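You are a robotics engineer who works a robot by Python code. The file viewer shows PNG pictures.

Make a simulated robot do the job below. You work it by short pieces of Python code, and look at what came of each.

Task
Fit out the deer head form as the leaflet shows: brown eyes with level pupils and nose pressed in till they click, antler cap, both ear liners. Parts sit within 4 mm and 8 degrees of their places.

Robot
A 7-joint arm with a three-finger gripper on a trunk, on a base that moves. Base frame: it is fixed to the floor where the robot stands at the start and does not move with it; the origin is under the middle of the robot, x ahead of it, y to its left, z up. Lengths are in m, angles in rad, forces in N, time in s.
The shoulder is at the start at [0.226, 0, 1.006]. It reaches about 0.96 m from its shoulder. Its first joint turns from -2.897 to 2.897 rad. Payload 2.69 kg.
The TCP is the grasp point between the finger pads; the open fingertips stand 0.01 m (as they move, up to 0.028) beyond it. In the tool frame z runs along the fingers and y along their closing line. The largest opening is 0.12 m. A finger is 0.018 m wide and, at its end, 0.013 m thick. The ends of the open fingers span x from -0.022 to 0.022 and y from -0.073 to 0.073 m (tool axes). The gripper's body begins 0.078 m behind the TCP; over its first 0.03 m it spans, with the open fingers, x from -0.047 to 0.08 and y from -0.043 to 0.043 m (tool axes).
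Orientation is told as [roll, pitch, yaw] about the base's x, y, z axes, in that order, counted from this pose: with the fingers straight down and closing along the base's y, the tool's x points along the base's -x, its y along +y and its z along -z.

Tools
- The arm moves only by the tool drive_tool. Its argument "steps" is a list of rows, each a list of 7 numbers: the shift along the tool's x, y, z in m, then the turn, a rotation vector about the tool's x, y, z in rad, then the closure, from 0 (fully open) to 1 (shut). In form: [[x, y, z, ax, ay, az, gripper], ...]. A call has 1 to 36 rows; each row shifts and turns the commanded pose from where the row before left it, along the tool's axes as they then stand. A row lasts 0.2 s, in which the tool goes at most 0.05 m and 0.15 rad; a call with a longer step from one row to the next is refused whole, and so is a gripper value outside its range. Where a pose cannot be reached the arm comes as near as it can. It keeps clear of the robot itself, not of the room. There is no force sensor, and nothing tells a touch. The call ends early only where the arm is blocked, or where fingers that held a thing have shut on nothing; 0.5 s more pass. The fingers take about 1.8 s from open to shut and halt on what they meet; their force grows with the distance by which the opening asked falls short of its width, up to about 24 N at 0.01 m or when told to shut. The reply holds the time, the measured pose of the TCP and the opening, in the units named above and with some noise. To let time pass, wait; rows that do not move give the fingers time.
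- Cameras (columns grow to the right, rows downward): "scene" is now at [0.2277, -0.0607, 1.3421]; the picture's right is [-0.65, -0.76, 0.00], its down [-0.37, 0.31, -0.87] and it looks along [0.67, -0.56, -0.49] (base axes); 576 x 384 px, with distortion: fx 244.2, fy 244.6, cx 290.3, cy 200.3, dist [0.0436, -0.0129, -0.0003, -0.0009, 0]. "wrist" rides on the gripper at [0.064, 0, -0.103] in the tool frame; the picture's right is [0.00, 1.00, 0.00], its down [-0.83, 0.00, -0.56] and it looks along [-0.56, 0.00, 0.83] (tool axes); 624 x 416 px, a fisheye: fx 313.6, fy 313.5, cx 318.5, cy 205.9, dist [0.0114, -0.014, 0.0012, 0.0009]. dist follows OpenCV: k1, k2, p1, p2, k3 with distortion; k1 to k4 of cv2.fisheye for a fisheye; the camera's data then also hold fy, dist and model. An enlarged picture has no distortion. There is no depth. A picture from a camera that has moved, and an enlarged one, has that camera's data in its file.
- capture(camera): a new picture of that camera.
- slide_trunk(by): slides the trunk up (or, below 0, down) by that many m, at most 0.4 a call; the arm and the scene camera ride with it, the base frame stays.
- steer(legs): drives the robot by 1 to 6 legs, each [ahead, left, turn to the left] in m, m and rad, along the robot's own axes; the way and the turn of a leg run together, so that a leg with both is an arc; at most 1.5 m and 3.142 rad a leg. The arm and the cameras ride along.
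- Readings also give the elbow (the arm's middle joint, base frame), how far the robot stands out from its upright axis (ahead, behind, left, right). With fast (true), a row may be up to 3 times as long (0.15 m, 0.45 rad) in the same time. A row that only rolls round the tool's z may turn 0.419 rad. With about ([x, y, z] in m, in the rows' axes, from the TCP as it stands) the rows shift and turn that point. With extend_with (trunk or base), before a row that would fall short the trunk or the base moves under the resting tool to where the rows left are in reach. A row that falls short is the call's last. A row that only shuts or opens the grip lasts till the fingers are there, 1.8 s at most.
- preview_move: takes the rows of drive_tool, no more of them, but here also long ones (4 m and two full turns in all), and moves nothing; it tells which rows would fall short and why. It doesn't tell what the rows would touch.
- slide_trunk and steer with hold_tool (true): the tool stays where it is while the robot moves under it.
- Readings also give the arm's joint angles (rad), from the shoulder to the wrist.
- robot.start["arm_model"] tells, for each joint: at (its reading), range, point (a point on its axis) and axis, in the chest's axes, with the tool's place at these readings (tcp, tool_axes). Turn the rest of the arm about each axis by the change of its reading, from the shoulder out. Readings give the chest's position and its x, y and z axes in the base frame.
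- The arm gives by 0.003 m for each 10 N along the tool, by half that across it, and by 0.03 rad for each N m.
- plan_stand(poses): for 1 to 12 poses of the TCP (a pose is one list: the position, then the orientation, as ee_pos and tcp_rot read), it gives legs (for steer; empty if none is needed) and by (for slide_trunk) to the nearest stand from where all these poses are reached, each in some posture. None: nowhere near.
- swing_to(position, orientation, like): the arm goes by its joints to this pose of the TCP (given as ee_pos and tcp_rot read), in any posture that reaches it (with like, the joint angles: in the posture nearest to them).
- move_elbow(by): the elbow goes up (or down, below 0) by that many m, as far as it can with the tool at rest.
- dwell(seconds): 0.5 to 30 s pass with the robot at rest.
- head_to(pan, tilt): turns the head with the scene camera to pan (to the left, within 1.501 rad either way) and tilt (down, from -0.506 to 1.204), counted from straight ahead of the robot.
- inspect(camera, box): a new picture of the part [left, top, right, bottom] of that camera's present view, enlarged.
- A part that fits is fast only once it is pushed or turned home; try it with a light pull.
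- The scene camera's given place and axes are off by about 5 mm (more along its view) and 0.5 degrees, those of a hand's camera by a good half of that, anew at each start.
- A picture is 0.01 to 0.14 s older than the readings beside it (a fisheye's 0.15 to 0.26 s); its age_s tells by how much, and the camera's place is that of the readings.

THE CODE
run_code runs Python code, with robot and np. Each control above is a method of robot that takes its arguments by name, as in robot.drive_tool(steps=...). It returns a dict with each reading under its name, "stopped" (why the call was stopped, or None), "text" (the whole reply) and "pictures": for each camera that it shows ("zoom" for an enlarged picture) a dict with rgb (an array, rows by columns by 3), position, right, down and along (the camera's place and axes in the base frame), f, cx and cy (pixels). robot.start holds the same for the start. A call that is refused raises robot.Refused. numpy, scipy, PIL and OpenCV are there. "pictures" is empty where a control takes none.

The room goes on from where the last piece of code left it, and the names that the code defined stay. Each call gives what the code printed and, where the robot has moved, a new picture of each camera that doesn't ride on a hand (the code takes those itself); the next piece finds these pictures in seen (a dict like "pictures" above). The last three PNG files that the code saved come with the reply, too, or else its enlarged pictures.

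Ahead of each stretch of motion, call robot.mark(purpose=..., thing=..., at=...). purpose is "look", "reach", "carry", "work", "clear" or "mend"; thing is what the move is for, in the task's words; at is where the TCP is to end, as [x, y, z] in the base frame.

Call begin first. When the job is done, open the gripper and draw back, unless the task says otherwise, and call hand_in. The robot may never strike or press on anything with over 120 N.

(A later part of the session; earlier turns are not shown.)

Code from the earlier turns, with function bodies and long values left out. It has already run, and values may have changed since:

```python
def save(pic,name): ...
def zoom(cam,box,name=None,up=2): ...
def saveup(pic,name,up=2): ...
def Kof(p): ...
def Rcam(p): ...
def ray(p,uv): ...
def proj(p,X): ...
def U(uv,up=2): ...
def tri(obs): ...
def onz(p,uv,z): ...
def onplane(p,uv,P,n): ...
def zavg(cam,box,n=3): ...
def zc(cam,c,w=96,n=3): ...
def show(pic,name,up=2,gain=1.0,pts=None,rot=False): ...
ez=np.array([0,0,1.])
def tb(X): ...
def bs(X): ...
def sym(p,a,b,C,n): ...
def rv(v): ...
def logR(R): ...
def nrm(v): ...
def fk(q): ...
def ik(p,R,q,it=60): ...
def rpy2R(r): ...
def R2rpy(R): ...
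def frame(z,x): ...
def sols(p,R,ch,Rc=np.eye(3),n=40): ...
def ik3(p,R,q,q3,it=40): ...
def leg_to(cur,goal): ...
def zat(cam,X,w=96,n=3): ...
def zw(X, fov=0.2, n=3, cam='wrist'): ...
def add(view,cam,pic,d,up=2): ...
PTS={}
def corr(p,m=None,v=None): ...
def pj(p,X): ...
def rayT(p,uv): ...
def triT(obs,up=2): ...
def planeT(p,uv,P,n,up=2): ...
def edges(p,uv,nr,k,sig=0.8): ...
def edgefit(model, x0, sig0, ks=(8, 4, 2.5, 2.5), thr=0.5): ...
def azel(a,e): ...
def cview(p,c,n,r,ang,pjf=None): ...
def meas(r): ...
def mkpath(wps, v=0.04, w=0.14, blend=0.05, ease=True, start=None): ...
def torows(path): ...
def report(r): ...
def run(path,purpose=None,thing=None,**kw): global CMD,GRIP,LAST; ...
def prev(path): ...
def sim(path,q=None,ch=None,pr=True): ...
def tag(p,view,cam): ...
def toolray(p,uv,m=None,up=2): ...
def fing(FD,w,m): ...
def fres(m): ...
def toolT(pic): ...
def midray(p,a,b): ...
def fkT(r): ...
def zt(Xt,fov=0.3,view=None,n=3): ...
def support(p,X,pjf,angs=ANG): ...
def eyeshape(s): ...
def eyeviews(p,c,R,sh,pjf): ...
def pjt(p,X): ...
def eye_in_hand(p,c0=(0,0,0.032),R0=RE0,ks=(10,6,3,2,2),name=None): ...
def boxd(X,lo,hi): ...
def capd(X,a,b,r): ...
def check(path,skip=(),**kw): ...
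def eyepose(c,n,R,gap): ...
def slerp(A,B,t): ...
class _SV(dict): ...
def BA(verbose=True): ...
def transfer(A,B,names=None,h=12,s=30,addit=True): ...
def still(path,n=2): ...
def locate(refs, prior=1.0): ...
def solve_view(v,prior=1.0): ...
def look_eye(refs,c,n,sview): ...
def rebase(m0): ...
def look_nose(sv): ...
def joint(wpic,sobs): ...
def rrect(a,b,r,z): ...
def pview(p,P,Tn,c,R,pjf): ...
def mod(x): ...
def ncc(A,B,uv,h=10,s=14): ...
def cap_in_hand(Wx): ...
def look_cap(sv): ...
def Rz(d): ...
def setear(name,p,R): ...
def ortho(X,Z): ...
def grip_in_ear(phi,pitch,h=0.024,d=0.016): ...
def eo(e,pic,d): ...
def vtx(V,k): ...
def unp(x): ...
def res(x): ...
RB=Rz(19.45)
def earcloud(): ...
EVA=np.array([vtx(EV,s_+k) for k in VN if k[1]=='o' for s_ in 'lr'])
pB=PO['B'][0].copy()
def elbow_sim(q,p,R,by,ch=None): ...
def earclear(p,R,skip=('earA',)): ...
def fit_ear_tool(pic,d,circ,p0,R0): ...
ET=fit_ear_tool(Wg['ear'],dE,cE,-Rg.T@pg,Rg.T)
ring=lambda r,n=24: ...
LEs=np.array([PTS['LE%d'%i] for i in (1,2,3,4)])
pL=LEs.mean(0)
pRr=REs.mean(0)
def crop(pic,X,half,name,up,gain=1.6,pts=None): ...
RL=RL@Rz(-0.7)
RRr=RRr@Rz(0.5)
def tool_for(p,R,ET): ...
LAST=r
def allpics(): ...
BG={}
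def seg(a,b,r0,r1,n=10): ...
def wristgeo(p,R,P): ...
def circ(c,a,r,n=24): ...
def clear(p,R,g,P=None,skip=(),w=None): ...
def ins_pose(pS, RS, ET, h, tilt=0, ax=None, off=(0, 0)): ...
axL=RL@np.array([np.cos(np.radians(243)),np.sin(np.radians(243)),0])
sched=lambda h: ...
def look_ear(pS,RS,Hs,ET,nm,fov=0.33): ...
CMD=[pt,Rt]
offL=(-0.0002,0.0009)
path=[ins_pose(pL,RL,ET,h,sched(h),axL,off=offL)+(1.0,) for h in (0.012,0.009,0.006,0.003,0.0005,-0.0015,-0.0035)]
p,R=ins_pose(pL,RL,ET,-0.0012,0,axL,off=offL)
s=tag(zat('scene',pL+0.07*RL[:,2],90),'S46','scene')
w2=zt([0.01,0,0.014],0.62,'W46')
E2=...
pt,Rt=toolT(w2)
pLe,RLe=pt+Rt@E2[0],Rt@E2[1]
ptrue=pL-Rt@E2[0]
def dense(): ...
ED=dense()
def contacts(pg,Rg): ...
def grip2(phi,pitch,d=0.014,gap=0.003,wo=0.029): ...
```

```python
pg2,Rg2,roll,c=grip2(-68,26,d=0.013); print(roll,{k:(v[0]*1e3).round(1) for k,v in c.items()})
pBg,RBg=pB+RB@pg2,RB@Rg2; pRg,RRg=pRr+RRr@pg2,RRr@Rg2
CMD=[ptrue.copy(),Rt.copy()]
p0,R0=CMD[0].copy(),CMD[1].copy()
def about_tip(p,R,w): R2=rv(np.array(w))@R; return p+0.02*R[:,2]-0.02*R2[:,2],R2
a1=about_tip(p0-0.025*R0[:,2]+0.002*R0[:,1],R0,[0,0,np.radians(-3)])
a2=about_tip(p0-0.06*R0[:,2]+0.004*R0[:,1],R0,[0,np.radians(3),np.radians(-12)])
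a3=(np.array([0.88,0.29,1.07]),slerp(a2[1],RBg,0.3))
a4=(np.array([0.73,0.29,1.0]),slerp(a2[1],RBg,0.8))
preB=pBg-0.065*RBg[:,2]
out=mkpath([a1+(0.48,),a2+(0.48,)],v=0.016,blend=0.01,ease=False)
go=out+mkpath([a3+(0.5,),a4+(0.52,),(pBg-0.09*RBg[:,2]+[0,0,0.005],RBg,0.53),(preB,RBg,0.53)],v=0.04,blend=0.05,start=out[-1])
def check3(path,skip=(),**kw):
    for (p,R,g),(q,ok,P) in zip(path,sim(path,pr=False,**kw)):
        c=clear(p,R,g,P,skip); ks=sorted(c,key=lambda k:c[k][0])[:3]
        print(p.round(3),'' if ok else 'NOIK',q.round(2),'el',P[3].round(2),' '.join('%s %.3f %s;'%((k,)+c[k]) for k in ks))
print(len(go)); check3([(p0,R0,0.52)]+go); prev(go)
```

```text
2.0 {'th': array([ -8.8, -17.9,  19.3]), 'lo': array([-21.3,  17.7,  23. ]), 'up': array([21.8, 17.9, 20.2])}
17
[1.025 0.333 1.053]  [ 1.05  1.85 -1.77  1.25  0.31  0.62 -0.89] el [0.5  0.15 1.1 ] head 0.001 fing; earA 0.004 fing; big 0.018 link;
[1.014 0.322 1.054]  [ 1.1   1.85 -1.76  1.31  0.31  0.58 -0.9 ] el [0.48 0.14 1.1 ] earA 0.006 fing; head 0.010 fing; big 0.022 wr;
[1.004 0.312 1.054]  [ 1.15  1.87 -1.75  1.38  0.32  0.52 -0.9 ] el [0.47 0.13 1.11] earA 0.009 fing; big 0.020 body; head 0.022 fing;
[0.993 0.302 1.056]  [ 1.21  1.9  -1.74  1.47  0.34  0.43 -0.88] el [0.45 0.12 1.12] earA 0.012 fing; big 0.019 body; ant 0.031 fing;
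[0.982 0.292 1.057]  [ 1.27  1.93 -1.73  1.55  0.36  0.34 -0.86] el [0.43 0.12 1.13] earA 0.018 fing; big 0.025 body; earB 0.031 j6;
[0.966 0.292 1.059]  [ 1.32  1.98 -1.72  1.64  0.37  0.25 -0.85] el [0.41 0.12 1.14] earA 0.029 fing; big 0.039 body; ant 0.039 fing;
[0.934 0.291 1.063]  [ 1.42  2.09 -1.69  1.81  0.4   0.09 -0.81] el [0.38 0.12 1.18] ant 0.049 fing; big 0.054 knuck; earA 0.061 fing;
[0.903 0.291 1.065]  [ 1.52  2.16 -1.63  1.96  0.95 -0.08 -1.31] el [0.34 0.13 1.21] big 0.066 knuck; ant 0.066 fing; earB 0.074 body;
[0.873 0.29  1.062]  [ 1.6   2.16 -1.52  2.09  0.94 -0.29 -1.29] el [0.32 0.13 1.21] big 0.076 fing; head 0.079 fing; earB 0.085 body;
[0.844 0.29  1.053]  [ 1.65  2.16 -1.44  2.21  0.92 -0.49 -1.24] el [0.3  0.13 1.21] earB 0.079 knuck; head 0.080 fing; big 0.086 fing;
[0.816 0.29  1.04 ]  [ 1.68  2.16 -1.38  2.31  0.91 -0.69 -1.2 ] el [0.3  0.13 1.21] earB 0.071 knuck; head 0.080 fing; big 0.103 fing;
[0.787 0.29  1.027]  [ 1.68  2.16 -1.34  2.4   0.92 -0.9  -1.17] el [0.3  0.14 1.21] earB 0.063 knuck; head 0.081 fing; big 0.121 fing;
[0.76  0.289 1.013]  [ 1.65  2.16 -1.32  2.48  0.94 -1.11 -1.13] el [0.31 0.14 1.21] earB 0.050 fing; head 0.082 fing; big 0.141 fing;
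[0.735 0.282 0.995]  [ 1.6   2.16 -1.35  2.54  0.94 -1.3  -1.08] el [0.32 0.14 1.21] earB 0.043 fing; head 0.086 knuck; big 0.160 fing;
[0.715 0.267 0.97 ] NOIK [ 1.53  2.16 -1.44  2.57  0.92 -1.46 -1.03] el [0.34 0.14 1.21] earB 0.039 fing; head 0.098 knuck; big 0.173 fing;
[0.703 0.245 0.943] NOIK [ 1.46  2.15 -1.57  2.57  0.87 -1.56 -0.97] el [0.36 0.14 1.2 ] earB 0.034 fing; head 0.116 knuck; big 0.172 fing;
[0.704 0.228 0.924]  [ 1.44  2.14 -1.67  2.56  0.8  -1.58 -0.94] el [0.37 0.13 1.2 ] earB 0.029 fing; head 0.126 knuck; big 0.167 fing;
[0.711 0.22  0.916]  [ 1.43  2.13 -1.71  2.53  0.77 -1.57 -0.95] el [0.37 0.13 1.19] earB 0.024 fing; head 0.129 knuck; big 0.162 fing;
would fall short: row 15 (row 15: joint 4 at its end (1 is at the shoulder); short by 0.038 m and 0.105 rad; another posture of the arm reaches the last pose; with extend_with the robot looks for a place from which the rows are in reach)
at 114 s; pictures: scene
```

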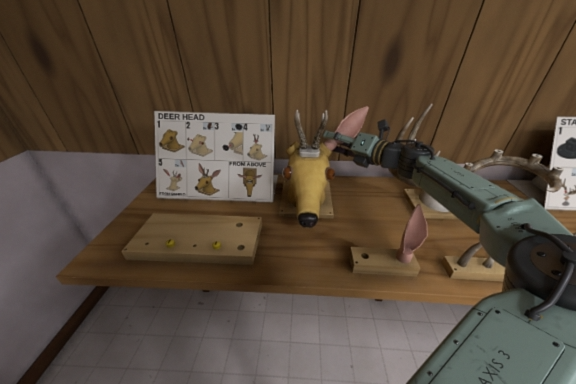

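```python
def yp(yaw,pitch,roll=0):
    y,t=np.radians(yaw),np.radians(pitch); z=np.array([np.cos(t)*np.cos(y),np.cos(t)*np.sin(y),-np.sin(t)]); x=nrm(ez-z*z[2]); return np.c_[x,np.cross(z,x),z]@Rz(roll)
a3=(np.array([0.89,0.285,1.075]),yp(-2,8,25))
a4=(np.array([0.78,0.285,1.03]),yp(-32,18,8))
go=out+mkpath([a3+(0.5,),a4+(0.52,)],v=0.035,w=0.12,blend=0.05,start=out[-1])
print(len(go)); check3(go); prev(go); q1=sim(go,pr=False)[-1][0]
ch0=tb(LAST['chest position']); step=np.array([0.02,0.17,0])
for t in np.linspace(0.2,1,5):
    check3([go[-1]],q=q1,ch=ch0+t*step); q1=sim([go[-1]],q=q1,ch=ch0+t*step,pr=False)[-1][0]
ch1=ch0+step; print('reach')
g2=mkpath([(pBg-0.11*RBg[:,2]+[0,0,0.005],RBg,0.53),(preB,RBg,0.53)],v=0.04,blend=0.05,start=go[-1])+[(pBg-0.03*RBg[:,2],RBg,0.53),(pBg,RBg,0.53)]
check3(g2,q=q1,ch=ch1); q2=sim(g2,q=q1,ch=ch1,pr=False)[-1][0]; print('carry')
preR=pRg+0.03*RRr[:,2]
g3=mkpath([(pBg+[0,0,0.07],RBg,1.0),(np.array([0.75,0.30,1.08]),slerp(RBg,RRg,0.2),1.0),(np.array([0.84,0.52,1.10]),slerp(RBg,RRg,0.7),1.0),(preR-0.07*RRr[:,0]+0.008*RRr[:,2],RRg,1.0),(preR,RRg,1.0)],v=0.045,blend=0.06,start=(pBg,RBg,1.0))+[(pRg,RRg,1.0)]
check3(g3,q=q2,ch=ch1,skip=('earB',))
print(LAST['text'])
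```

```text
16
[1.014 0.322 1.054]  [ 1.1   1.85 -1.76  1.31  0.31  0.58 -0.9 ] el [0.48 0.14 1.1 ] earA 0.006 fing; head 0.010 fing; big 0.022 wr;
[1.004 0.312 1.054]  [ 1.15  1.87 -1.75  1.38  0.32  0.52 -0.9 ] el [0.47 0.13 1.11] earA 0.009 fing; big 0.020 body; head 0.022 fing;
[0.993 0.302 1.056]  [ 1.21  1.9  -1.74  1.47  0.34  0.43 -0.88] el [0.45 0.12 1.12] earA 0.012 fing; big 0.019 body; ant 0.031 fing;
[0.982 0.292 1.057]  [ 1.27  1.93 -1.73  1.55  0.36  0.34 -0.86] el [0.43 0.12 1.13] earA 0.018 fing; big 0.025 body; earB 0.031 j6;
[0.974 0.292 1.058]  [ 1.3   1.94 -1.71  1.62  0.36  0.25 -0.88] el [0.42 0.11 1.13] earA 0.023 fing; big 0.034 body; earB 0.034 j6;
[0.957 0.29  1.062]  [ 1.37  1.96 -1.66  1.75  0.36  0.07 -0.9 ] el [0.4  0.11 1.14] earA 0.038 fing; ant 0.041 fing; earB 0.046 j6;
[0.941 0.289 1.065]  [ 1.42  1.98 -1.62  1.87  0.36 -0.1  -0.92] el [0.38 0.11 1.15] ant 0.046 fing; big 0.053 knuck; earA 0.057 fing;
[0.925 0.288 1.068]  [ 1.46  2.   -1.59  1.97  0.35 -0.27 -0.92] el [0.36 0.11 1.16] ant 0.054 fing; big 0.059 knuck; earB 0.073 link;
[0.907 0.287 1.069]  [ 1.49  2.05 -1.57  2.07  0.35 -0.43 -0.91] el [0.35 0.12 1.17] ant 0.064 fing; big 0.065 knuck; head 0.076 fing;
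[0.888 0.286 1.068]  [ 1.52  2.11 -1.55  2.15  0.38 -0.59 -0.9 ] el [0.35 0.12 1.19] big 0.066 fing; ant 0.076 fing; head 0.079 fing;
[0.868 0.285 1.064]  [ 1.53  2.16 -1.53  2.23  0.44 -0.74 -0.91] el [0.34 0.14 1.21] big 0.074 fing; head 0.082 fing; earB 0.089 knuck;
[0.847 0.285 1.057]  [ 1.53  2.16 -1.49  2.3   0.55 -0.91 -1.  ] el [0.34 0.13 1.21] earB 0.083 knuck; head 0.084 fing; big 0.088 fing;
[0.825 0.285 1.048]  [ 1.52  2.16 -1.46  2.36  0.63 -1.07 -1.06] el [0.34 0.14 1.21] earB 0.075 knuck; head 0.086 fing; big 0.103 fing;
[0.803 0.285 1.039]  [ 1.49  2.16 -1.43  2.4   0.71 -1.23 -1.09] el [0.35 0.14 1.21] earB 0.067 knuck; head 0.089 fing; big 0.117 fing;
[0.788 0.285 1.033]  [ 1.46  2.16 -1.42  2.43  0.76 -1.35 -1.11] el [0.36 0.14 1.21] earB 0.059 fing; head 0.089 knuck; big 0.127 fing;
[0.78  0.285 1.03 ]  [ 1.45  2.16 -1.42  2.44  0.78 -1.41 -1.11] el [0.37 0.14 1.21] earB 0.055 fing; head 0.088 knuck; big 0.132 fing;
every row is in reach
[0.78  0.285 1.03 ]  [ 1.55  2.13 -1.42  2.44  0.74 -1.32 -1.16] el [0.34 0.16 1.2 ] earB 0.055 fing; head 0.088 knuck; big 0.132 fing;
[0.78  0.285 1.03 ]  [ 1.65  2.1  -1.42  2.42  0.71 -1.23 -1.21] el [0.31 0.19 1.19] earB 0.055 fing; head 0.088 knuck; big 0.132 fing;
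[0.78  0.285 1.03 ]  [ 1.73  2.07 -1.42  2.4   0.68 -1.14 -1.27] el [0.29 0.22 1.18] earB 0.055 fing; head 0.088 knuck; big 0.132 fing;
[0.78  0.285 1.03 ]  [ 1.8   2.05 -1.44  2.36  0.66 -1.05 -1.32] el [0.27 0.25 1.18] earB 0.055 fing; head 0.088 knuck; big 0.132 fing;
[0.78  0.285 1.03 ]  [ 1.86  2.03 -1.45  2.32  0.65 -0.96 -1.38] el [0.26 0.28 1.17] earB 0.055 fing; head 0.088 knuck; big 0.132 fing;
reach
[0.767 0.28  1.018]  [ 1.88  2.03 -1.47  2.34  0.65 -0.99 -1.37] el [0.25 0.28 1.17] earB 0.046 fing; head 0.088 knuck; big 0.137 fing;
[0.74  0.27  0.993]  [ 1.91  2.03 -1.5   2.39  0.65 -1.06 -1.34] el [0.24 0.29 1.17] earB 0.035 fing; head 0.090 knuck; big 0.153 fing;
[0.713 0.261 0.968]  [ 1.94  2.03 -1.54  2.44  0.65 -1.12 -1.32] el [0.23 0.29 1.17] earB 0.039 fing; head 0.102 knuck; big 0.172 fing;
[0.694 0.245 0.94 ]  [ 1.94  2.02 -1.61  2.45  0.62 -1.17 -1.3 ] el [0.23 0.28 1.16] earB 0.043 fing; head 0.121 knuck; big 0.179 fing;
[0.703 0.228 0.923]  [ 1.9   1.99 -1.67  2.39  0.58 -1.16 -1.31] el [0.24 0.28 1.15] earB 0.030 fing; head 0.126 knuck; big 0.168 fing;
[0.711 0.22  0.916]  [ 1.87  1.97 -1.7   2.36  0.55 -1.15 -1.31] el [0.25 0.27 1.14] earB 0.024 fing; head 0.129 knuck; big 0.162 fing;
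[0.731 0.196 0.901]  [ 1.82  1.94 -1.76  2.26  0.52 -1.11 -1.33] el [0.26 0.26 1.13] earB 0.011 fing; head 0.131 body; big 0.145 fing;
[0.749 0.176 0.888]  [ 1.77  1.9  -1.8   2.17  0.49 -1.07 -1.34] el [0.28 0.26 1.12] earB 0.010 fing; head 0.132 body; big 0.136 fing;
carry
[0.749 0.176 0.909]  [ 1.79  1.94 -1.76  2.17  0.55 -1.06 -1.36] el [0.27 0.26 1.13] big 0.122 fing; head 0.131 body; ant 0.282 body;
[0.749 0.182 0.95 ]  [ 1.81  2.02 -1.68  2.18  0.66 -1.05 -1.4 ] el [0.27 0.28 1.16] big 0.100 fing; head 0.131 body; ant 0.269 body;
[0.749 0.206 0.986]  [ 1.81  2.09 -1.6   2.21  0.74 -1.12 -1.39] el [0.27 0.29 1.18] big 0.102 fing; head 0.122 body; ant 0.250 prox;
[0.75  0.235 1.016]  [ 1.79  2.16 -1.53  2.25  0.81 -1.2  -1.37] el [0.28 0.3  1.21] head 0.113 body; big 0.123 fing; ant 0.230 prox;
[0.75  0.266 1.046]  [ 1.75  2.16 -1.43  2.27  0.87 -1.34 -1.4 ] el [0.29 0.3  1.21] head 0.113 body; big 0.150 fing; ant 0.212 knuck;
[0.755 0.301 1.069]  [ 1.66  2.16 -1.37  2.28  0.9  -1.5  -1.41] el [0.32 0.3  1.21] head 0.115 body; big 0.178 fing; ant 0.188 knuck;
[0.766 0.339 1.083]  [ 1.51  2.16 -1.37  2.27  0.9  -1.68 -1.4 ] el [0.37 0.31 1.21] head 0.105 knuck; ant 0.164 fing; big 0.203 fing;
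[0.782 0.378 1.087]  [ 1.32  2.16 -1.43  2.23  0.87 -1.86 -1.38] el [0.42 0.32 1.21] head 0.091 fing; ant 0.142 fing; earA 0.195 fing;
[0.798 0.418 1.091]  [ 1.13  2.16 -1.51  2.18  0.85 -2.   -1.37] el [0.47 0.35 1.21] head 0.082 fing; ant 0.127 fing; earA 0.186 fing;
[0.814 0.457 1.094] NOIK [ 1.02  2.16 -1.57  2.11  0.81 -2.01 -1.39] el [0.5  0.37 1.21] head 0.083 fing; ant 0.110 fing; earA 0.186 fing;
[0.834 0.494 1.097] NOIK [ 0.88  2.16 -1.66  2.01  0.77 -2.01 -1.43] el [0.53 0.39 1.2 ] head 0.091 fing; ant 0.098 fing; earA 0.188 fing;
[0.868 0.519 1.096] NOIK [ 0.67  2.16 -1.84  1.81  0.74 -2.01 -1.46] el [0.57 0.44 1.2 ] ant 0.085 fing; head 0.090 fing; earA 0.180 fing;
[0.909 0.529 1.092] NOIK [ 0.41  2.16 -2.11  1.55  0.78 -2.01 -1.46] el [0.61 0.51 1.19] ant 0.071 fing; head 0.083 fing; earA 0.163 fing;
[0.951 0.533 1.087] NOIK [ 0.23  2.16 -2.33  1.4   0.85 -2.01 -1.45] el [0.62 0.55 1.19] ant 0.062 fing; head 0.062 fing; earA 0.148 fing;
[0.993 0.532 1.081]  [ 0.16  2.08 -2.39  1.21  0.79 -1.96 -1.52] el [0.64 0.57 1.16] head 0.042 fing; ant 0.051 fing; leaf 0.112 knuck;
[1.022 0.527 1.075]  [ 0.11  2.01 -2.42  1.04  0.76 -1.89 -1.58] el [0.65 0.59 1.13] head 0.037 fing; ant 0.046 fing; leaf 0.084 knuck;
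[1.036 0.524 1.072]  [ 0.09  1.97 -2.44  0.95  0.74 -1.85 -1.61] el [0.66 0.6  1.12] head 0.031 fing; ant 0.049 fing; leaf 0.070 knuck;
[1.032 0.504 1.051]  [ 0.13  1.96 -2.44  1.01  0.74 -1.85 -1.55] el [0.66 0.58 1.12] head 0.008 fing; ant 0.031 fing; leaf 0.063 prox;
time: 114.3
ee_pos: [0.8459, -0.6682, 1.0538]
tcp_rot: [-1.43, 0.844, 1.467]
grip_width: 0.058
joint angles: [1.047, 1.85, -1.775, 1.244, 0.305, 0.618, -0.885]
elbow: [0.399, -0.3327, 1.0968]
joints allow a turn about the tool's z of: [4.189, -2.793]
trunk travel left (down, up): [-0.584, 0.029]
robot x, y, heading: [0.3926, 0.1813, -0.982]
stands out: [1.009, 0.306, 0.306, 0.357]
chest position: [0.4659, 0.0783, 1.0062]
chest axes: [[0.5558, -0.8313, 0.0], [0.8313, 0.5558, 0.0001], [0.0, -0.0001, 1.0]]
head pan, tilt: [0.051, 0.62]
at 114 s; pictures: scene
```

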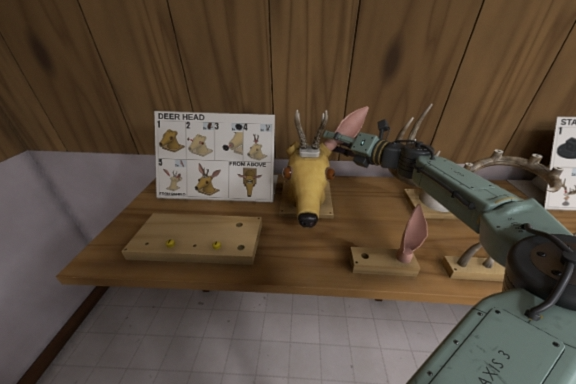

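```python
pg2,Rg2,roll,c=grip2(-67,26,d=0.013); print(roll,{k:(v[0]*1e3).round(1) for k,v in c.items()})
pBg,RBg=pB+RB@pg2,RB@Rg2; pRg,RRg=pRr+RRr@pg2,RRr@Rg2; preB=pBg-0.065*RBg[:,2]; preR=pRg+0.03*RRr[:,2]
def ypr(R):
    z=R[:,2]; y,p=np.degrees(np.arctan2(z[1],z[0])),-np.degrees(np.arcsin(z[2])); return np.round([y,p,np.degrees(logR(yp(y,p).T@R)[2])],1)
print(ypr(R0),ypr(RBg),ypr(RRg))
a3=(np.array([0.86,0.28,1.068]),yp(-14,10,20))
go=out+mkpath([a3+(0.5,)],v=0.035,w=0.125,blend=0.05,start=out[-1])
print(len(go)); check3(go); prev(go); q1=sim(go,pr=False)[-1][0]
ch0=tb(LAST['chest position']); step=np.array([0.01,0.19,0])
for t in np.linspace(0.25,1,4):
    check3([go[-1]],q=q1,ch=ch0+t*step); q1=sim([go[-1]],q=q1,ch=ch0+t*step,pr=False)[-1][0]
ch1=ch0+step; print('reach')
g2=mkpath([(np.array([0.76,0.28,1.02]),yp(-34,19,8),0.52),(pBg-0.11*RBg[:,2]+[0,0,0.005],RBg,0.53),(preB,RBg,0.53)],v=0.04,blend=0.05,start=go[-1])+[(pBg-0.03*RBg[:,2],RBg,0.53),(pBg,RBg,0.53)]
check3(g2,q=q1,ch=ch1); q2=sim(g2,q=q1,ch=ch1,pr=False)[-1][0]; print('carry')
g3=mkpath([(pBg+[0,0,0.07],RBg,1.0),(np.array([0.76,0.30,1.07]),yp(-42,18,-8),1.0),(np.array([0.84,0.52,1.10]),yp(-40,4,-20),1.0),(preR-0.07*RRr[:,0]+0.008*RRr[:,2],yp(*(ypr(RRg)+[10,4,0])),1.0),(preR,RRg,1.0)],v=0.045,blend=0.06,start=(pBg,RBg,1.0))+[(pRg,RRg,1.0)]
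check3(g3,q=q2,ch=ch1,skip=('earB',))
```

```text
2.5 {'th': array([  8.5, -17.8,   7.8]), 'lo': array([-21.8,  17.7,  24.7]), 'up': array([21.6, 17.8, 20.1])}
[44.4  5.3 41.2] [-47.6  26.    2.5] [-72.7 -12.3 -19.8]
13
[1.014 0.322 1.054]  [ 1.1   1.85 -1.76  1.31  0.31  0.58 -0.9 ] el [0.48 0.14 1.1 ] earA 0.006 fing; head 0.010 fing; big 0.022 wr;
[1.004 0.312 1.054]  [ 1.15  1.87 -1.75  1.38  0.32  0.52 -0.9 ] el [0.47 0.13 1.11] earA 0.009 fing; big 0.020 body; head 0.022 fing;
[0.993 0.302 1.056]  [ 1.21  1.9  -1.74  1.47  0.34  0.43 -0.88] el [0.45 0.12 1.12] earA 0.012 fing; big 0.019 body; ant 0.031 fing;
[0.982 0.292 1.057]  [ 1.27  1.93 -1.73  1.55  0.36  0.34 -0.86] el [0.43 0.12 1.13] earA 0.018 fing; big 0.025 body; earB 0.031 j6;
[0.974 0.291 1.058]  [ 1.3   1.94 -1.71  1.62  0.36  0.25 -0.87] el [0.42 0.12 1.13] earA 0.024 fing; big 0.034 body; earB 0.034 j6;
[0.957 0.29  1.059]  [ 1.37  1.98 -1.68  1.75  0.37  0.08 -0.89] el [0.4  0.11 1.14] earA 0.040 fing; ant 0.042 fing; earB 0.046 j6;
[0.941 0.288 1.06 ]  [ 1.42  2.01 -1.64  1.86  0.37 -0.09 -0.89] el [0.38 0.11 1.16] ant 0.048 fing; big 0.052 knuck; earA 0.058 fing;
[0.925 0.287 1.062]  [ 1.46  2.05 -1.62  1.96  0.37 -0.25 -0.89] el [0.37 0.12 1.17] ant 0.055 fing; big 0.057 knuck; head 0.069 fing;
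[0.909 0.285 1.063]  [ 1.49  2.09 -1.59  2.05  0.38 -0.41 -0.88] el [0.36 0.12 1.18] big 0.061 knuck; ant 0.065 fing; head 0.072 fing;
[0.893 0.283 1.065]  [ 1.5   2.14 -1.58  2.13  0.39 -0.57 -0.86] el [0.35 0.13 1.2 ] big 0.062 fing; ant 0.075 fing; head 0.077 fing;
[0.877 0.282 1.066]  [ 1.51  2.16 -1.55  2.2   0.43 -0.74 -0.89] el [0.35 0.14 1.21] big 0.067 fing; head 0.083 fing; ant 0.087 fing;
[0.866 0.281 1.067]  [ 1.5   2.16 -1.52  2.25  0.47 -0.86 -0.93] el [0.35 0.14 1.21] big 0.074 fing; earB 0.086 knuck; head 0.088 fing;
[0.86  0.28  1.068]  [ 1.5   2.16 -1.52  2.27  0.48 -0.92 -0.94] el [0.35 0.14 1.21] big 0.078 fing; earB 0.085 knuck; head 0.091 fing;
every row is in reach
[0.86  0.28  1.068]  [ 1.59  2.13 -1.53  2.22  0.44 -0.8  -0.98] el [0.32 0.17 1.2 ] big 0.078 fing; earB 0.085 knuck; head 0.091 fing;
[0.86  0.28  1.068]  [ 1.67  2.1  -1.54  2.16  0.41 -0.68 -1.01] el [0.3  0.21 1.19] big 0.078 fing; earB 0.085 knuck; head 0.091 fing;
[0.86  0.28  1.068]  [ 1.72  2.07 -1.57  2.09  0.39 -0.55 -1.05] el [0.29 0.26 1.18] big 0.078 fing; earB 0.085 knuck; head 0.091 fing;
[0.86  0.28  1.068]  [ 1.75  2.05 -1.6   2.    0.38 -0.43 -1.08] el [0.28 0.3  1.17] big 0.078 fing; earB 0.085 knuck; head 0.091 fing;
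reach
[0.842 0.28  1.059]  [ 1.79  2.1  -1.61  2.06  0.41 -0.49 -1.07] el [0.27 0.31 1.19] earB 0.079 knuck; big 0.090 fing; head 0.091 fing;
[0.806 0.28  1.042]  [ 1.85  2.16 -1.59  2.17  0.5  -0.63 -1.12] el [0.26 0.32 1.21] earB 0.064 knuck; head 0.094 fing; big 0.111 fing;
[0.772 0.278 1.023]  [ 1.89  2.15 -1.56  2.26  0.59 -0.79 -1.22] el [0.24 0.32 1.2 ] earB 0.045 fing; head 0.092 knuck; big 0.131 fing;
[0.74  0.271 0.999]  [ 1.92  2.16 -1.57  2.33  0.62 -0.89 -1.23] el [0.23 0.33 1.21] earB 0.037 fing; head 0.092 knuck; big 0.152 fing;
[0.713 0.261 0.972]  [ 1.94  2.16 -1.61  2.38  0.62 -0.96 -1.22] el [0.23 0.33 1.21] earB 0.041 fing; head 0.104 knuck; big 0.172 fing;
[0.692 0.245 0.942]  [ 1.93  2.15 -1.68  2.39  0.6  -1.01 -1.21] el [0.23 0.32 1.2 ] earB 0.044 fing; head 0.122 knuck; big 0.180 fing;
[0.701 0.228 0.924]  [ 1.88  2.11 -1.75  2.33  0.56 -1.02 -1.22] el [0.24 0.31 1.19] earB 0.029 fing; head 0.128 knuck; big 0.169 fing;
[0.71  0.219 0.916]  [ 1.85  2.09 -1.78  2.29  0.54 -1.01 -1.22] el [0.25 0.31 1.18] earB 0.023 fing; head 0.131 knuck; big 0.162 fing;
[0.731 0.196 0.901]  [ 1.79  2.04 -1.84  2.19  0.51 -0.98 -1.24] el [0.27 0.3  1.16] earB 0.011 fing; head 0.134 body; big 0.145 fing;
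[0.749 0.176 0.888]  [ 1.74  2.   -1.88  2.1   0.49 -0.95 -1.26] el [0.28 0.29 1.15] earB 0.010 fing; head 0.135 body; big 0.136 fing;
carry
[0.749 0.176 0.909]  [ 1.75  2.04 -1.85  2.1   0.55 -0.93 -1.28] el [0.28 0.3  1.16] big 0.122 fing; head 0.133 body; ant 0.283 body;
[0.75  0.182 0.95 ]  [ 1.78  2.13 -1.78  2.11  0.66 -0.9  -1.31] el [0.27 0.31 1.19] big 0.100 fing; head 0.134 body; ant 0.271 body;
[0.752 0.207 0.985]  [ 1.81  2.16 -1.68  2.16  0.71 -0.93 -1.38] el [0.27 0.32 1.2 ] big 0.104 fing; head 0.125 body; ant 0.250 prox;
[0.754 0.238 1.014]  [ 1.83  2.16 -1.58  2.21  0.74 -1.   -1.44] el [0.26 0.32 1.21] head 0.114 body; big 0.124 fing; ant 0.227 knuck;
[0.758 0.269 1.041]  [ 1.84  2.16 -1.48  2.25  0.77 -1.06 -1.51] el [0.26 0.33 1.21] head 0.113 body; big 0.148 fing; ant 0.205 fing;
[0.765 0.305 1.063]  [ 1.8   2.16 -1.41  2.29  0.78 -1.15 -1.55] el [0.27 0.33 1.21] head 0.104 knuck; big 0.174 fing; ant 0.178 fing;
[0.776 0.344 1.076]  [ 1.71  2.16 -1.38  2.32  0.77 -1.27 -1.55] el [0.3  0.32 1.21] head 0.091 fing; ant 0.153 fing; earA 0.197 fing;
[0.79  0.383 1.081]  [ 1.58  2.16 -1.39  2.33  0.74 -1.39 -1.54] el [0.33 0.33 1.21] head 0.077 fing; ant 0.134 fing; earA 0.187 fing;
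[0.805 0.423 1.087]  [ 1.44  2.16 -1.41  2.32  0.72 -1.52 -1.55] el [0.38 0.33 1.21] head 0.075 fing; ant 0.119 fing; earA 0.186 fing;
[0.819 0.462 1.092]  [ 1.3   2.16 -1.44  2.3   0.69 -1.63 -1.56] el [0.42 0.35 1.21] head 0.084 fing; ant 0.110 fing; earA 0.192 fing;
[0.84  0.499 1.096]  [ 1.12  2.16 -1.51  2.23  0.66 -1.74 -1.57] el [0.46 0.37 1.21] head 0.097 fing; ant 0.105 fing; earA 0.198 fing;
[0.875 0.522 1.096]  [ 0.91  2.16 -1.66  2.08  0.61 -1.85 -1.57] el [0.52 0.41 1.2 ] ant 0.085 fing; head 0.095 fing; earA 0.188 fing;
[0.913 0.529 1.092]  [ 0.72  2.13 -1.81  1.88  0.57 -1.92 -1.57] el [0.56 0.44 1.19] ant 0.068 fing; head 0.084 fing; earA 0.170 fing;
[0.951 0.533 1.088]  [ 0.55  2.07 -1.93  1.63  0.52 -1.96 -1.6 ] el [0.6  0.48 1.17] ant 0.056 fing; head 0.065 fing; leaf 0.148 fing;
[0.993 0.532 1.081]  [ 0.38  1.98 -2.04  1.33  0.47 -1.96 -1.65] el [0.63 0.52 1.13] head 0.045 fing; ant 0.047 fing; leaf 0.113 fing;
[1.021 0.527 1.076]  [ 0.27  1.9  -2.1   1.08  0.44 -1.91 -1.7 ] el [0.64 0.56 1.11] head 0.038 fing; ant 0.045 fing; leaf 0.085 knuck;
[1.036 0.524 1.073]  [ 0.21  1.86 -2.13  0.93  0.42 -1.88 -1.73] el [0.65 0.58 1.09] head 0.031 fing; ant 0.049 fing; leaf 0.071 knuck;
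[1.031 0.504 1.051]  [ 0.26  1.84 -2.13  0.99  0.42 -1.88 -1.68] el [0.65 0.56 1.08] head 0.008 fing; ant 0.031 fing; leaf 0.064 prox;
at 114 s; pictures: scene
```

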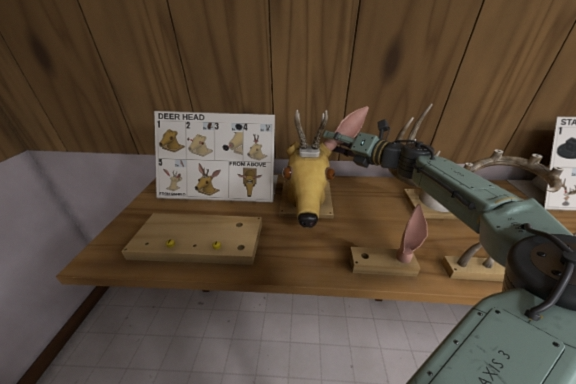

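```python
r=run(go,'clear','ear liner')
s=tag(zat('scene',pL+0.07*RL[:,2],90),'S47','scene'); show(s,'a.png',gain=1.7,pts=pj(s,EVA@RL.T+pL))
sb1=tag(zat('scene',np.array([0.95,0.14,1.0]),180),'S47','scene'); show(sb1,'b.png',gain=1.7,pts=pj(sb1,np.r_[np.array(list(BG.values())),EVA@RB.T+pB]))
f=robot.capture(camera='wrist')['pictures']['wrist']; show(f,'c.png',gain=1.5)
```

```text
t 118.0 stopped None | tcp [0.8606 0.2796 1.0699] err mm [ 0.6 -0.4  1.9] mrad [-1.5  3.1 -1.1] grip 0.0623 
  q [1.463, 1.892, -1.401, 2.26, 0.513, -1.052, -1.234] elbow [0.3654 0.0975 1.1252] chest [0.1933 0.4305 1.0064]
at 118 s; pictures: scene, a.png, b.png, c.png
```

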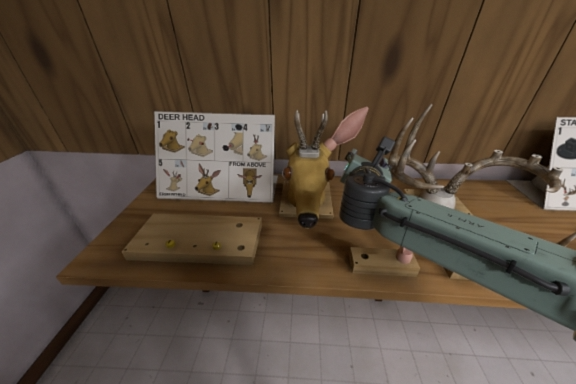

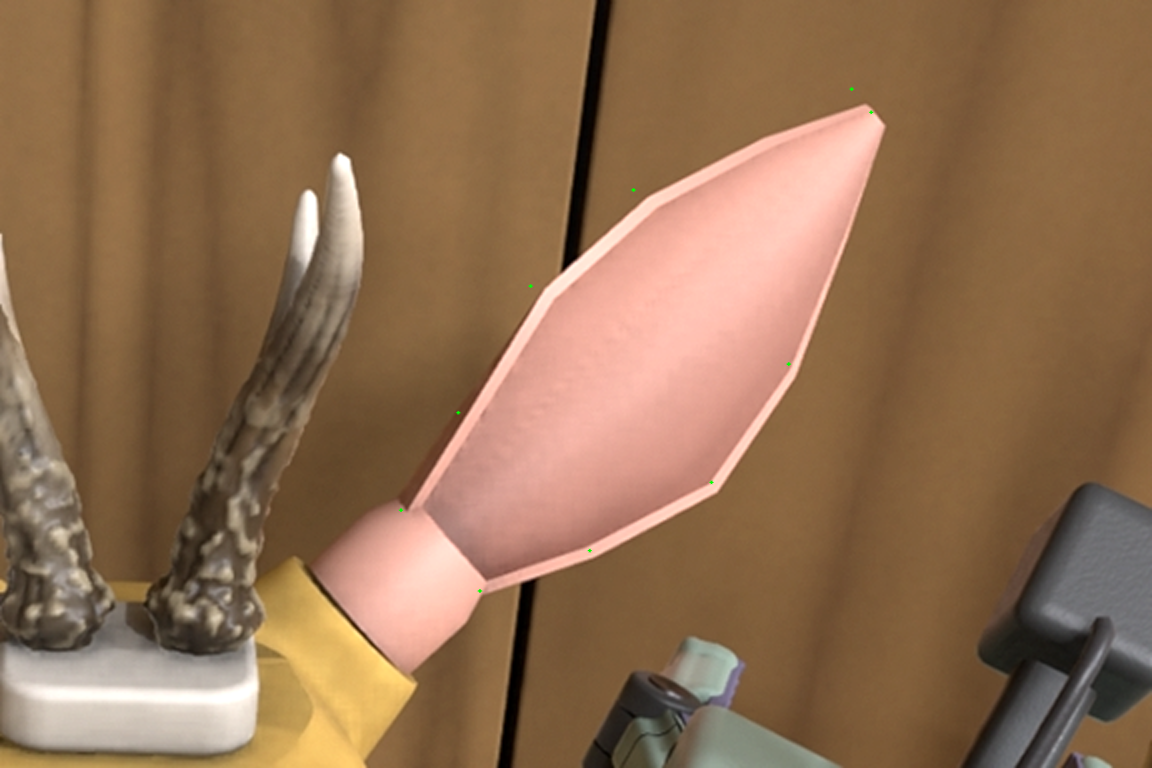

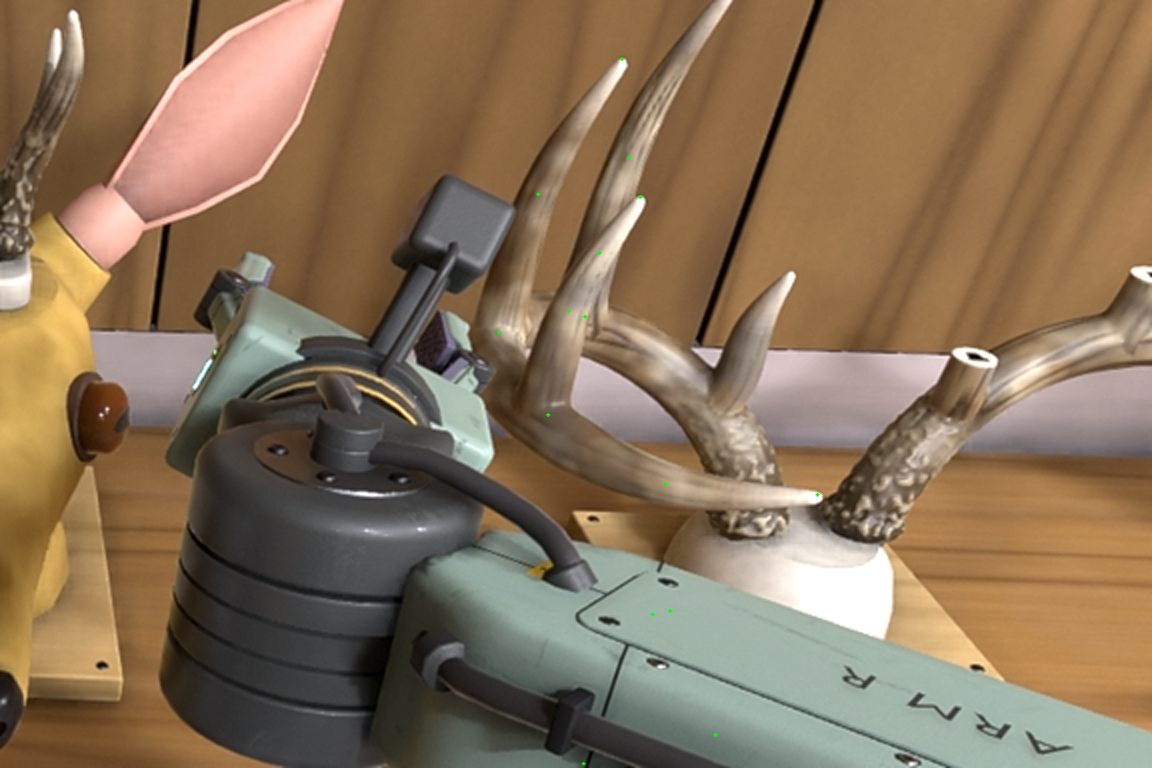

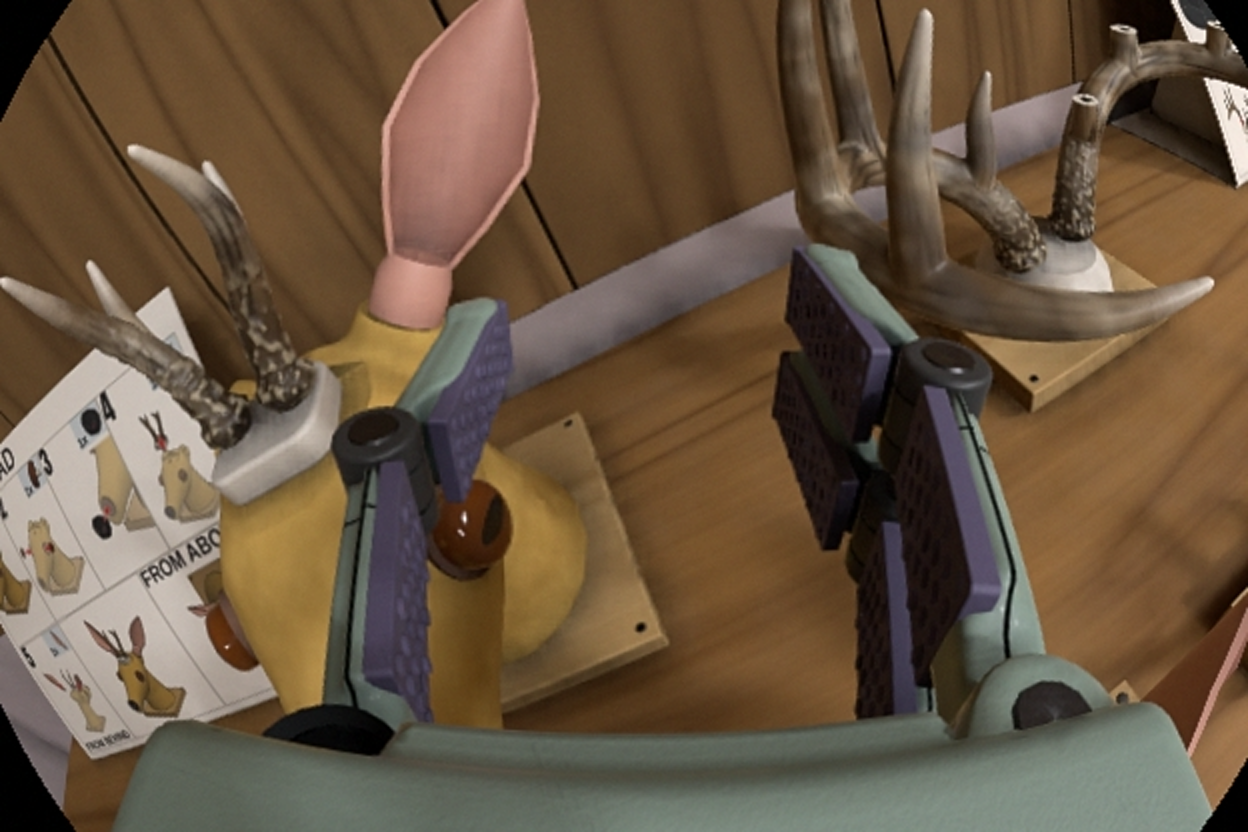

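```python
robot.mark(purpose='reach',thing='second ear liner',at=[float(x) for x in bs(pBg)])
m0=meas(LAST); r=robot.steer(legs=[[0.01,0.19,0.0]],hold_tool=True); LAST=r; rebase(m0); report(r); print(r['text'][:700])
w=tag(robot.capture(camera='wrist')['pictures']['wrist'],'W48','wrist'); pt,Rt=toolT(w); print(pt-CMD[0],logR(Rt@CMD[1].T)); CMD=[pt,Rt]
g2=mkpath([(np.array([0.76,0.28,1.02]),yp(-34,19,8),0.52),(pBg-0.11*RBg[:,2]+[0,0,0.005],RBg,0.53),(preB,RBg,0.53)],v=0.04,blend=0.05)
gg=g2+[(pBg-0.03*RBg[:,2],RBg,0.53),(pBg,RBg,0.53)]
check3(gg); prev(gg); q2=sim(gg,pr=False)[-1][0]; print('carry'); check3(g3[-9:],q=sim(g3[:-9],q=q2,pr=False)[-1][0],skip=('earB',))
```

```text
t 122.4 stopped None | tcp [0.8594 0.2759 1.0695] err mm [ 0.6 -0.4  1.9] mrad [-1.5  3.1 -1.1] grip 0.062 
  q [1.74, 1.855, -1.475, 1.991, 0.602, -0.524, -1.473] elbow [0.2791 0.2752 1.1126] chest [0.2033 0.6201 1.0074]
time: 122.4
ee_pos: [0.7064, -0.5619, 1.0695]
tcp_rot: [-1.086, 1.182, 0.79]
grip_width: 0.062
joint angles: [1.74, 1.855, -1.475, 1.991, 0.602, -0.524, -1.473]
elbow: [0.3838, -0.0795, 1.1126]
trunk travel left (down, up): [-0.585, 0.029]
robot x, y, heading: [0.5618, 0.2787, -0.983]
stands out: [0.823, 0.306, 0.306, 0.414]
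chest position: [0.6287, 0.1749, 1.0074]
chest axes: [[0.5518, -0.834, -0.0001], [0.834, 0.5518, 0.0003], [-0.0002, -0.0002, 1.0]]
head pan, tilt: [0.051, 0.62]
[0.0014 0.0003 0.0015] [-0.006   0.0043  0.0019]
[0.842 0.277 1.06 ]  [ 1.77  1.88 -1.47  2.06  0.6  -0.61 -1.46] el [0.27 0.28 1.12] earB 0.077 knuck; big 0.089 fing; head 0.094 fing;
[0.806 0.278 1.043]  [ 1.83  1.93 -1.47  2.17  0.61 -0.76 -1.44] el [0.25 0.29 1.14] earB 0.062 knuck; head 0.095 fing; big 0.110 fing;
[0.772 0.277 1.023]  [ 1.87  1.98 -1.48  2.27  0.63 -0.9  -1.41] el [0.24 0.29 1.15] earB 0.045 fing; head 0.093 knuck; big 0.131 fing;
[0.74  0.271 0.999]  [ 1.91  2.   -1.5   2.33  0.64 -1.   -1.39] el [0.23 0.3  1.16] earB 0.037 fing; head 0.092 knuck; big 0.152 fing;
[0.713 0.261 0.972]  [ 1.94  2.   -1.55  2.38  0.63 -1.06 -1.37] el [0.22 0.3  1.16] earB 0.041 fing; head 0.104 knuck; big 0.172 fing;
[0.692 0.245 0.942]  [ 1.94  1.99 -1.62  2.39  0.61 -1.11 -1.36] el [0.22 0.3  1.15] earB 0.044 fing; head 0.122 knuck; big 0.180 fing;
[0.701 0.228 0.924]  [ 1.9   1.96 -1.68  2.33  0.57 -1.1  -1.36] el [0.23 0.29 1.14] earB 0.029 fing; head 0.128 knuck; big 0.169 fing;
[0.71  0.219 0.916]  [ 1.87  1.94 -1.71  2.3   0.55 -1.09 -1.36] el [0.23 0.29 1.13] earB 0.023 fing; head 0.131 knuck; big 0.162 fing;
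[0.731 0.196 0.901]  [ 1.82  1.9  -1.76  2.2   0.51 -1.05 -1.38] el [0.25 0.28 1.12] earB 0.011 fing; head 0.134 body; big 0.145 fing;
[0.749 0.176 0.888]  [ 1.77  1.87 -1.79  2.1   0.49 -1.01 -1.4 ] el [0.27 0.27 1.11] earB 0.010 fing; head 0.135 body; big 0.136 fing;
every row is in reach
carry
[0.819 0.462 1.092]  [ 1.29  2.16 -1.44  2.3   0.69 -1.63 -1.55] el [0.42 0.34 1.21] head 0.084 fing; ant 0.110 fing; earA 0.192 fing;
[0.84  0.499 1.096]  [ 1.11  2.16 -1.52  2.23  0.66 -1.74 -1.57] el [0.47 0.37 1.21] head 0.097 fing; ant 0.105 fing; earA 0.198 fing;
[0.875 0.522 1.096]  [ 0.9   2.16 -1.66  2.08  0.61 -1.85 -1.56] el [0.52 0.41 1.2 ] ant 0.085 fing; head 0.095 fing; earA 0.188 fing;
[0.913 0.529 1.092]  [ 0.71  2.12 -1.81  1.87  0.57 -1.93 -1.57] el [0.56 0.44 1.19] ant 0.068 fing; head 0.084 fing; earA 0.170 fing;
[0.951 0.533 1.088]  [ 0.54  2.06 -1.93  1.63  0.52 -1.97 -1.6 ] el [0.6  0.48 1.17] ant 0.056 fing; head 0.065 fing; leaf 0.148 fing;
[0.993 0.532 1.081]  [ 0.37  1.98 -2.04  1.33  0.47 -1.96 -1.65] el [0.63 0.52 1.14] head 0.045 fing; ant 0.047 fing; leaf 0.113 fing;
[1.021 0.527 1.076]  [ 0.26  1.9  -2.1   1.08  0.44 -1.91 -1.7 ] el [0.65 0.56 1.11] head 0.038 fing; ant 0.045 fing; leaf 0.085 knuck;
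[1.036 0.524 1.073]  [ 0.2   1.85 -2.13  0.93  0.43 -1.88 -1.73] el [0.65 0.58 1.09] head 0.031 fing; ant 0.049 fing; leaf 0.071 knuck;
[1.031 0.504 1.051]  [ 0.25  1.84 -2.14  0.99  0.42 -1.88 -1.68] el [0.65 0.56 1.09] head 0.008 fing; ant 0.031 fing; leaf 0.064 prox;
at 122 s; pictures: scene
```

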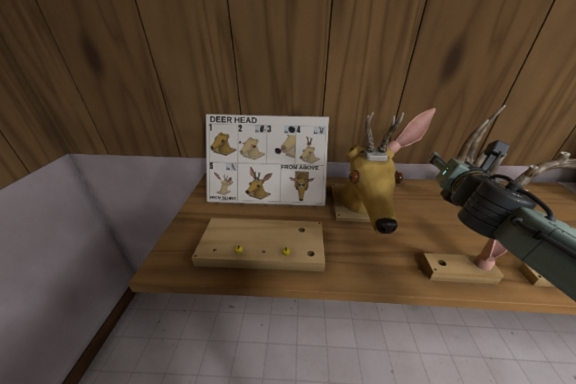

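```python
r=run(still(g2),'reach','second ear liner')
Wa={}
Wa['ear']=tag(zw(pB+[0,0,0.06],0.5),'W49','wrist'); Wa['base']=tag(zw(pB+[0,0,0.015],0.25),'W49','wrist')
show(Wa['ear'],'a.png',gain=1.6,pts=pj(Wa['ear'],np.r_[EVA@RB.T+pB,[PTS['earS2'],PTS['earC2']]]))
show(Wa['base'],'b.png',gain=1.6,pts=pj(Wa['base'],np.r_[ring(0.018)+pB,ring(0.0142)+pB+[0,0,0.028],[PTS['earS2'],PTS['earC2']]]))
pt,Rt=toolT(Wa['ear']); print(pt-CMD[0],logR(Rt@CMD[1].T))
```

```text
t 124.5 stopped None | tcp [0.7103 0.2187 0.9157] err mm [ 0.8 -0.3 -0.7] mrad [ 1.9 -0.7 -0.4] grip 0.0556 
  q [1.883, 1.845, -1.662, 2.29, 0.543, -1.134, -1.454] elbow [0.228  0.279  1.1025] chest [0.2031 0.6205 1.0075]
[ 0.0002 -0.0004 -0.0005] [-0.0017  0.0023  0.0039]
at 125 s; pictures: scene, a.png, b.png
```

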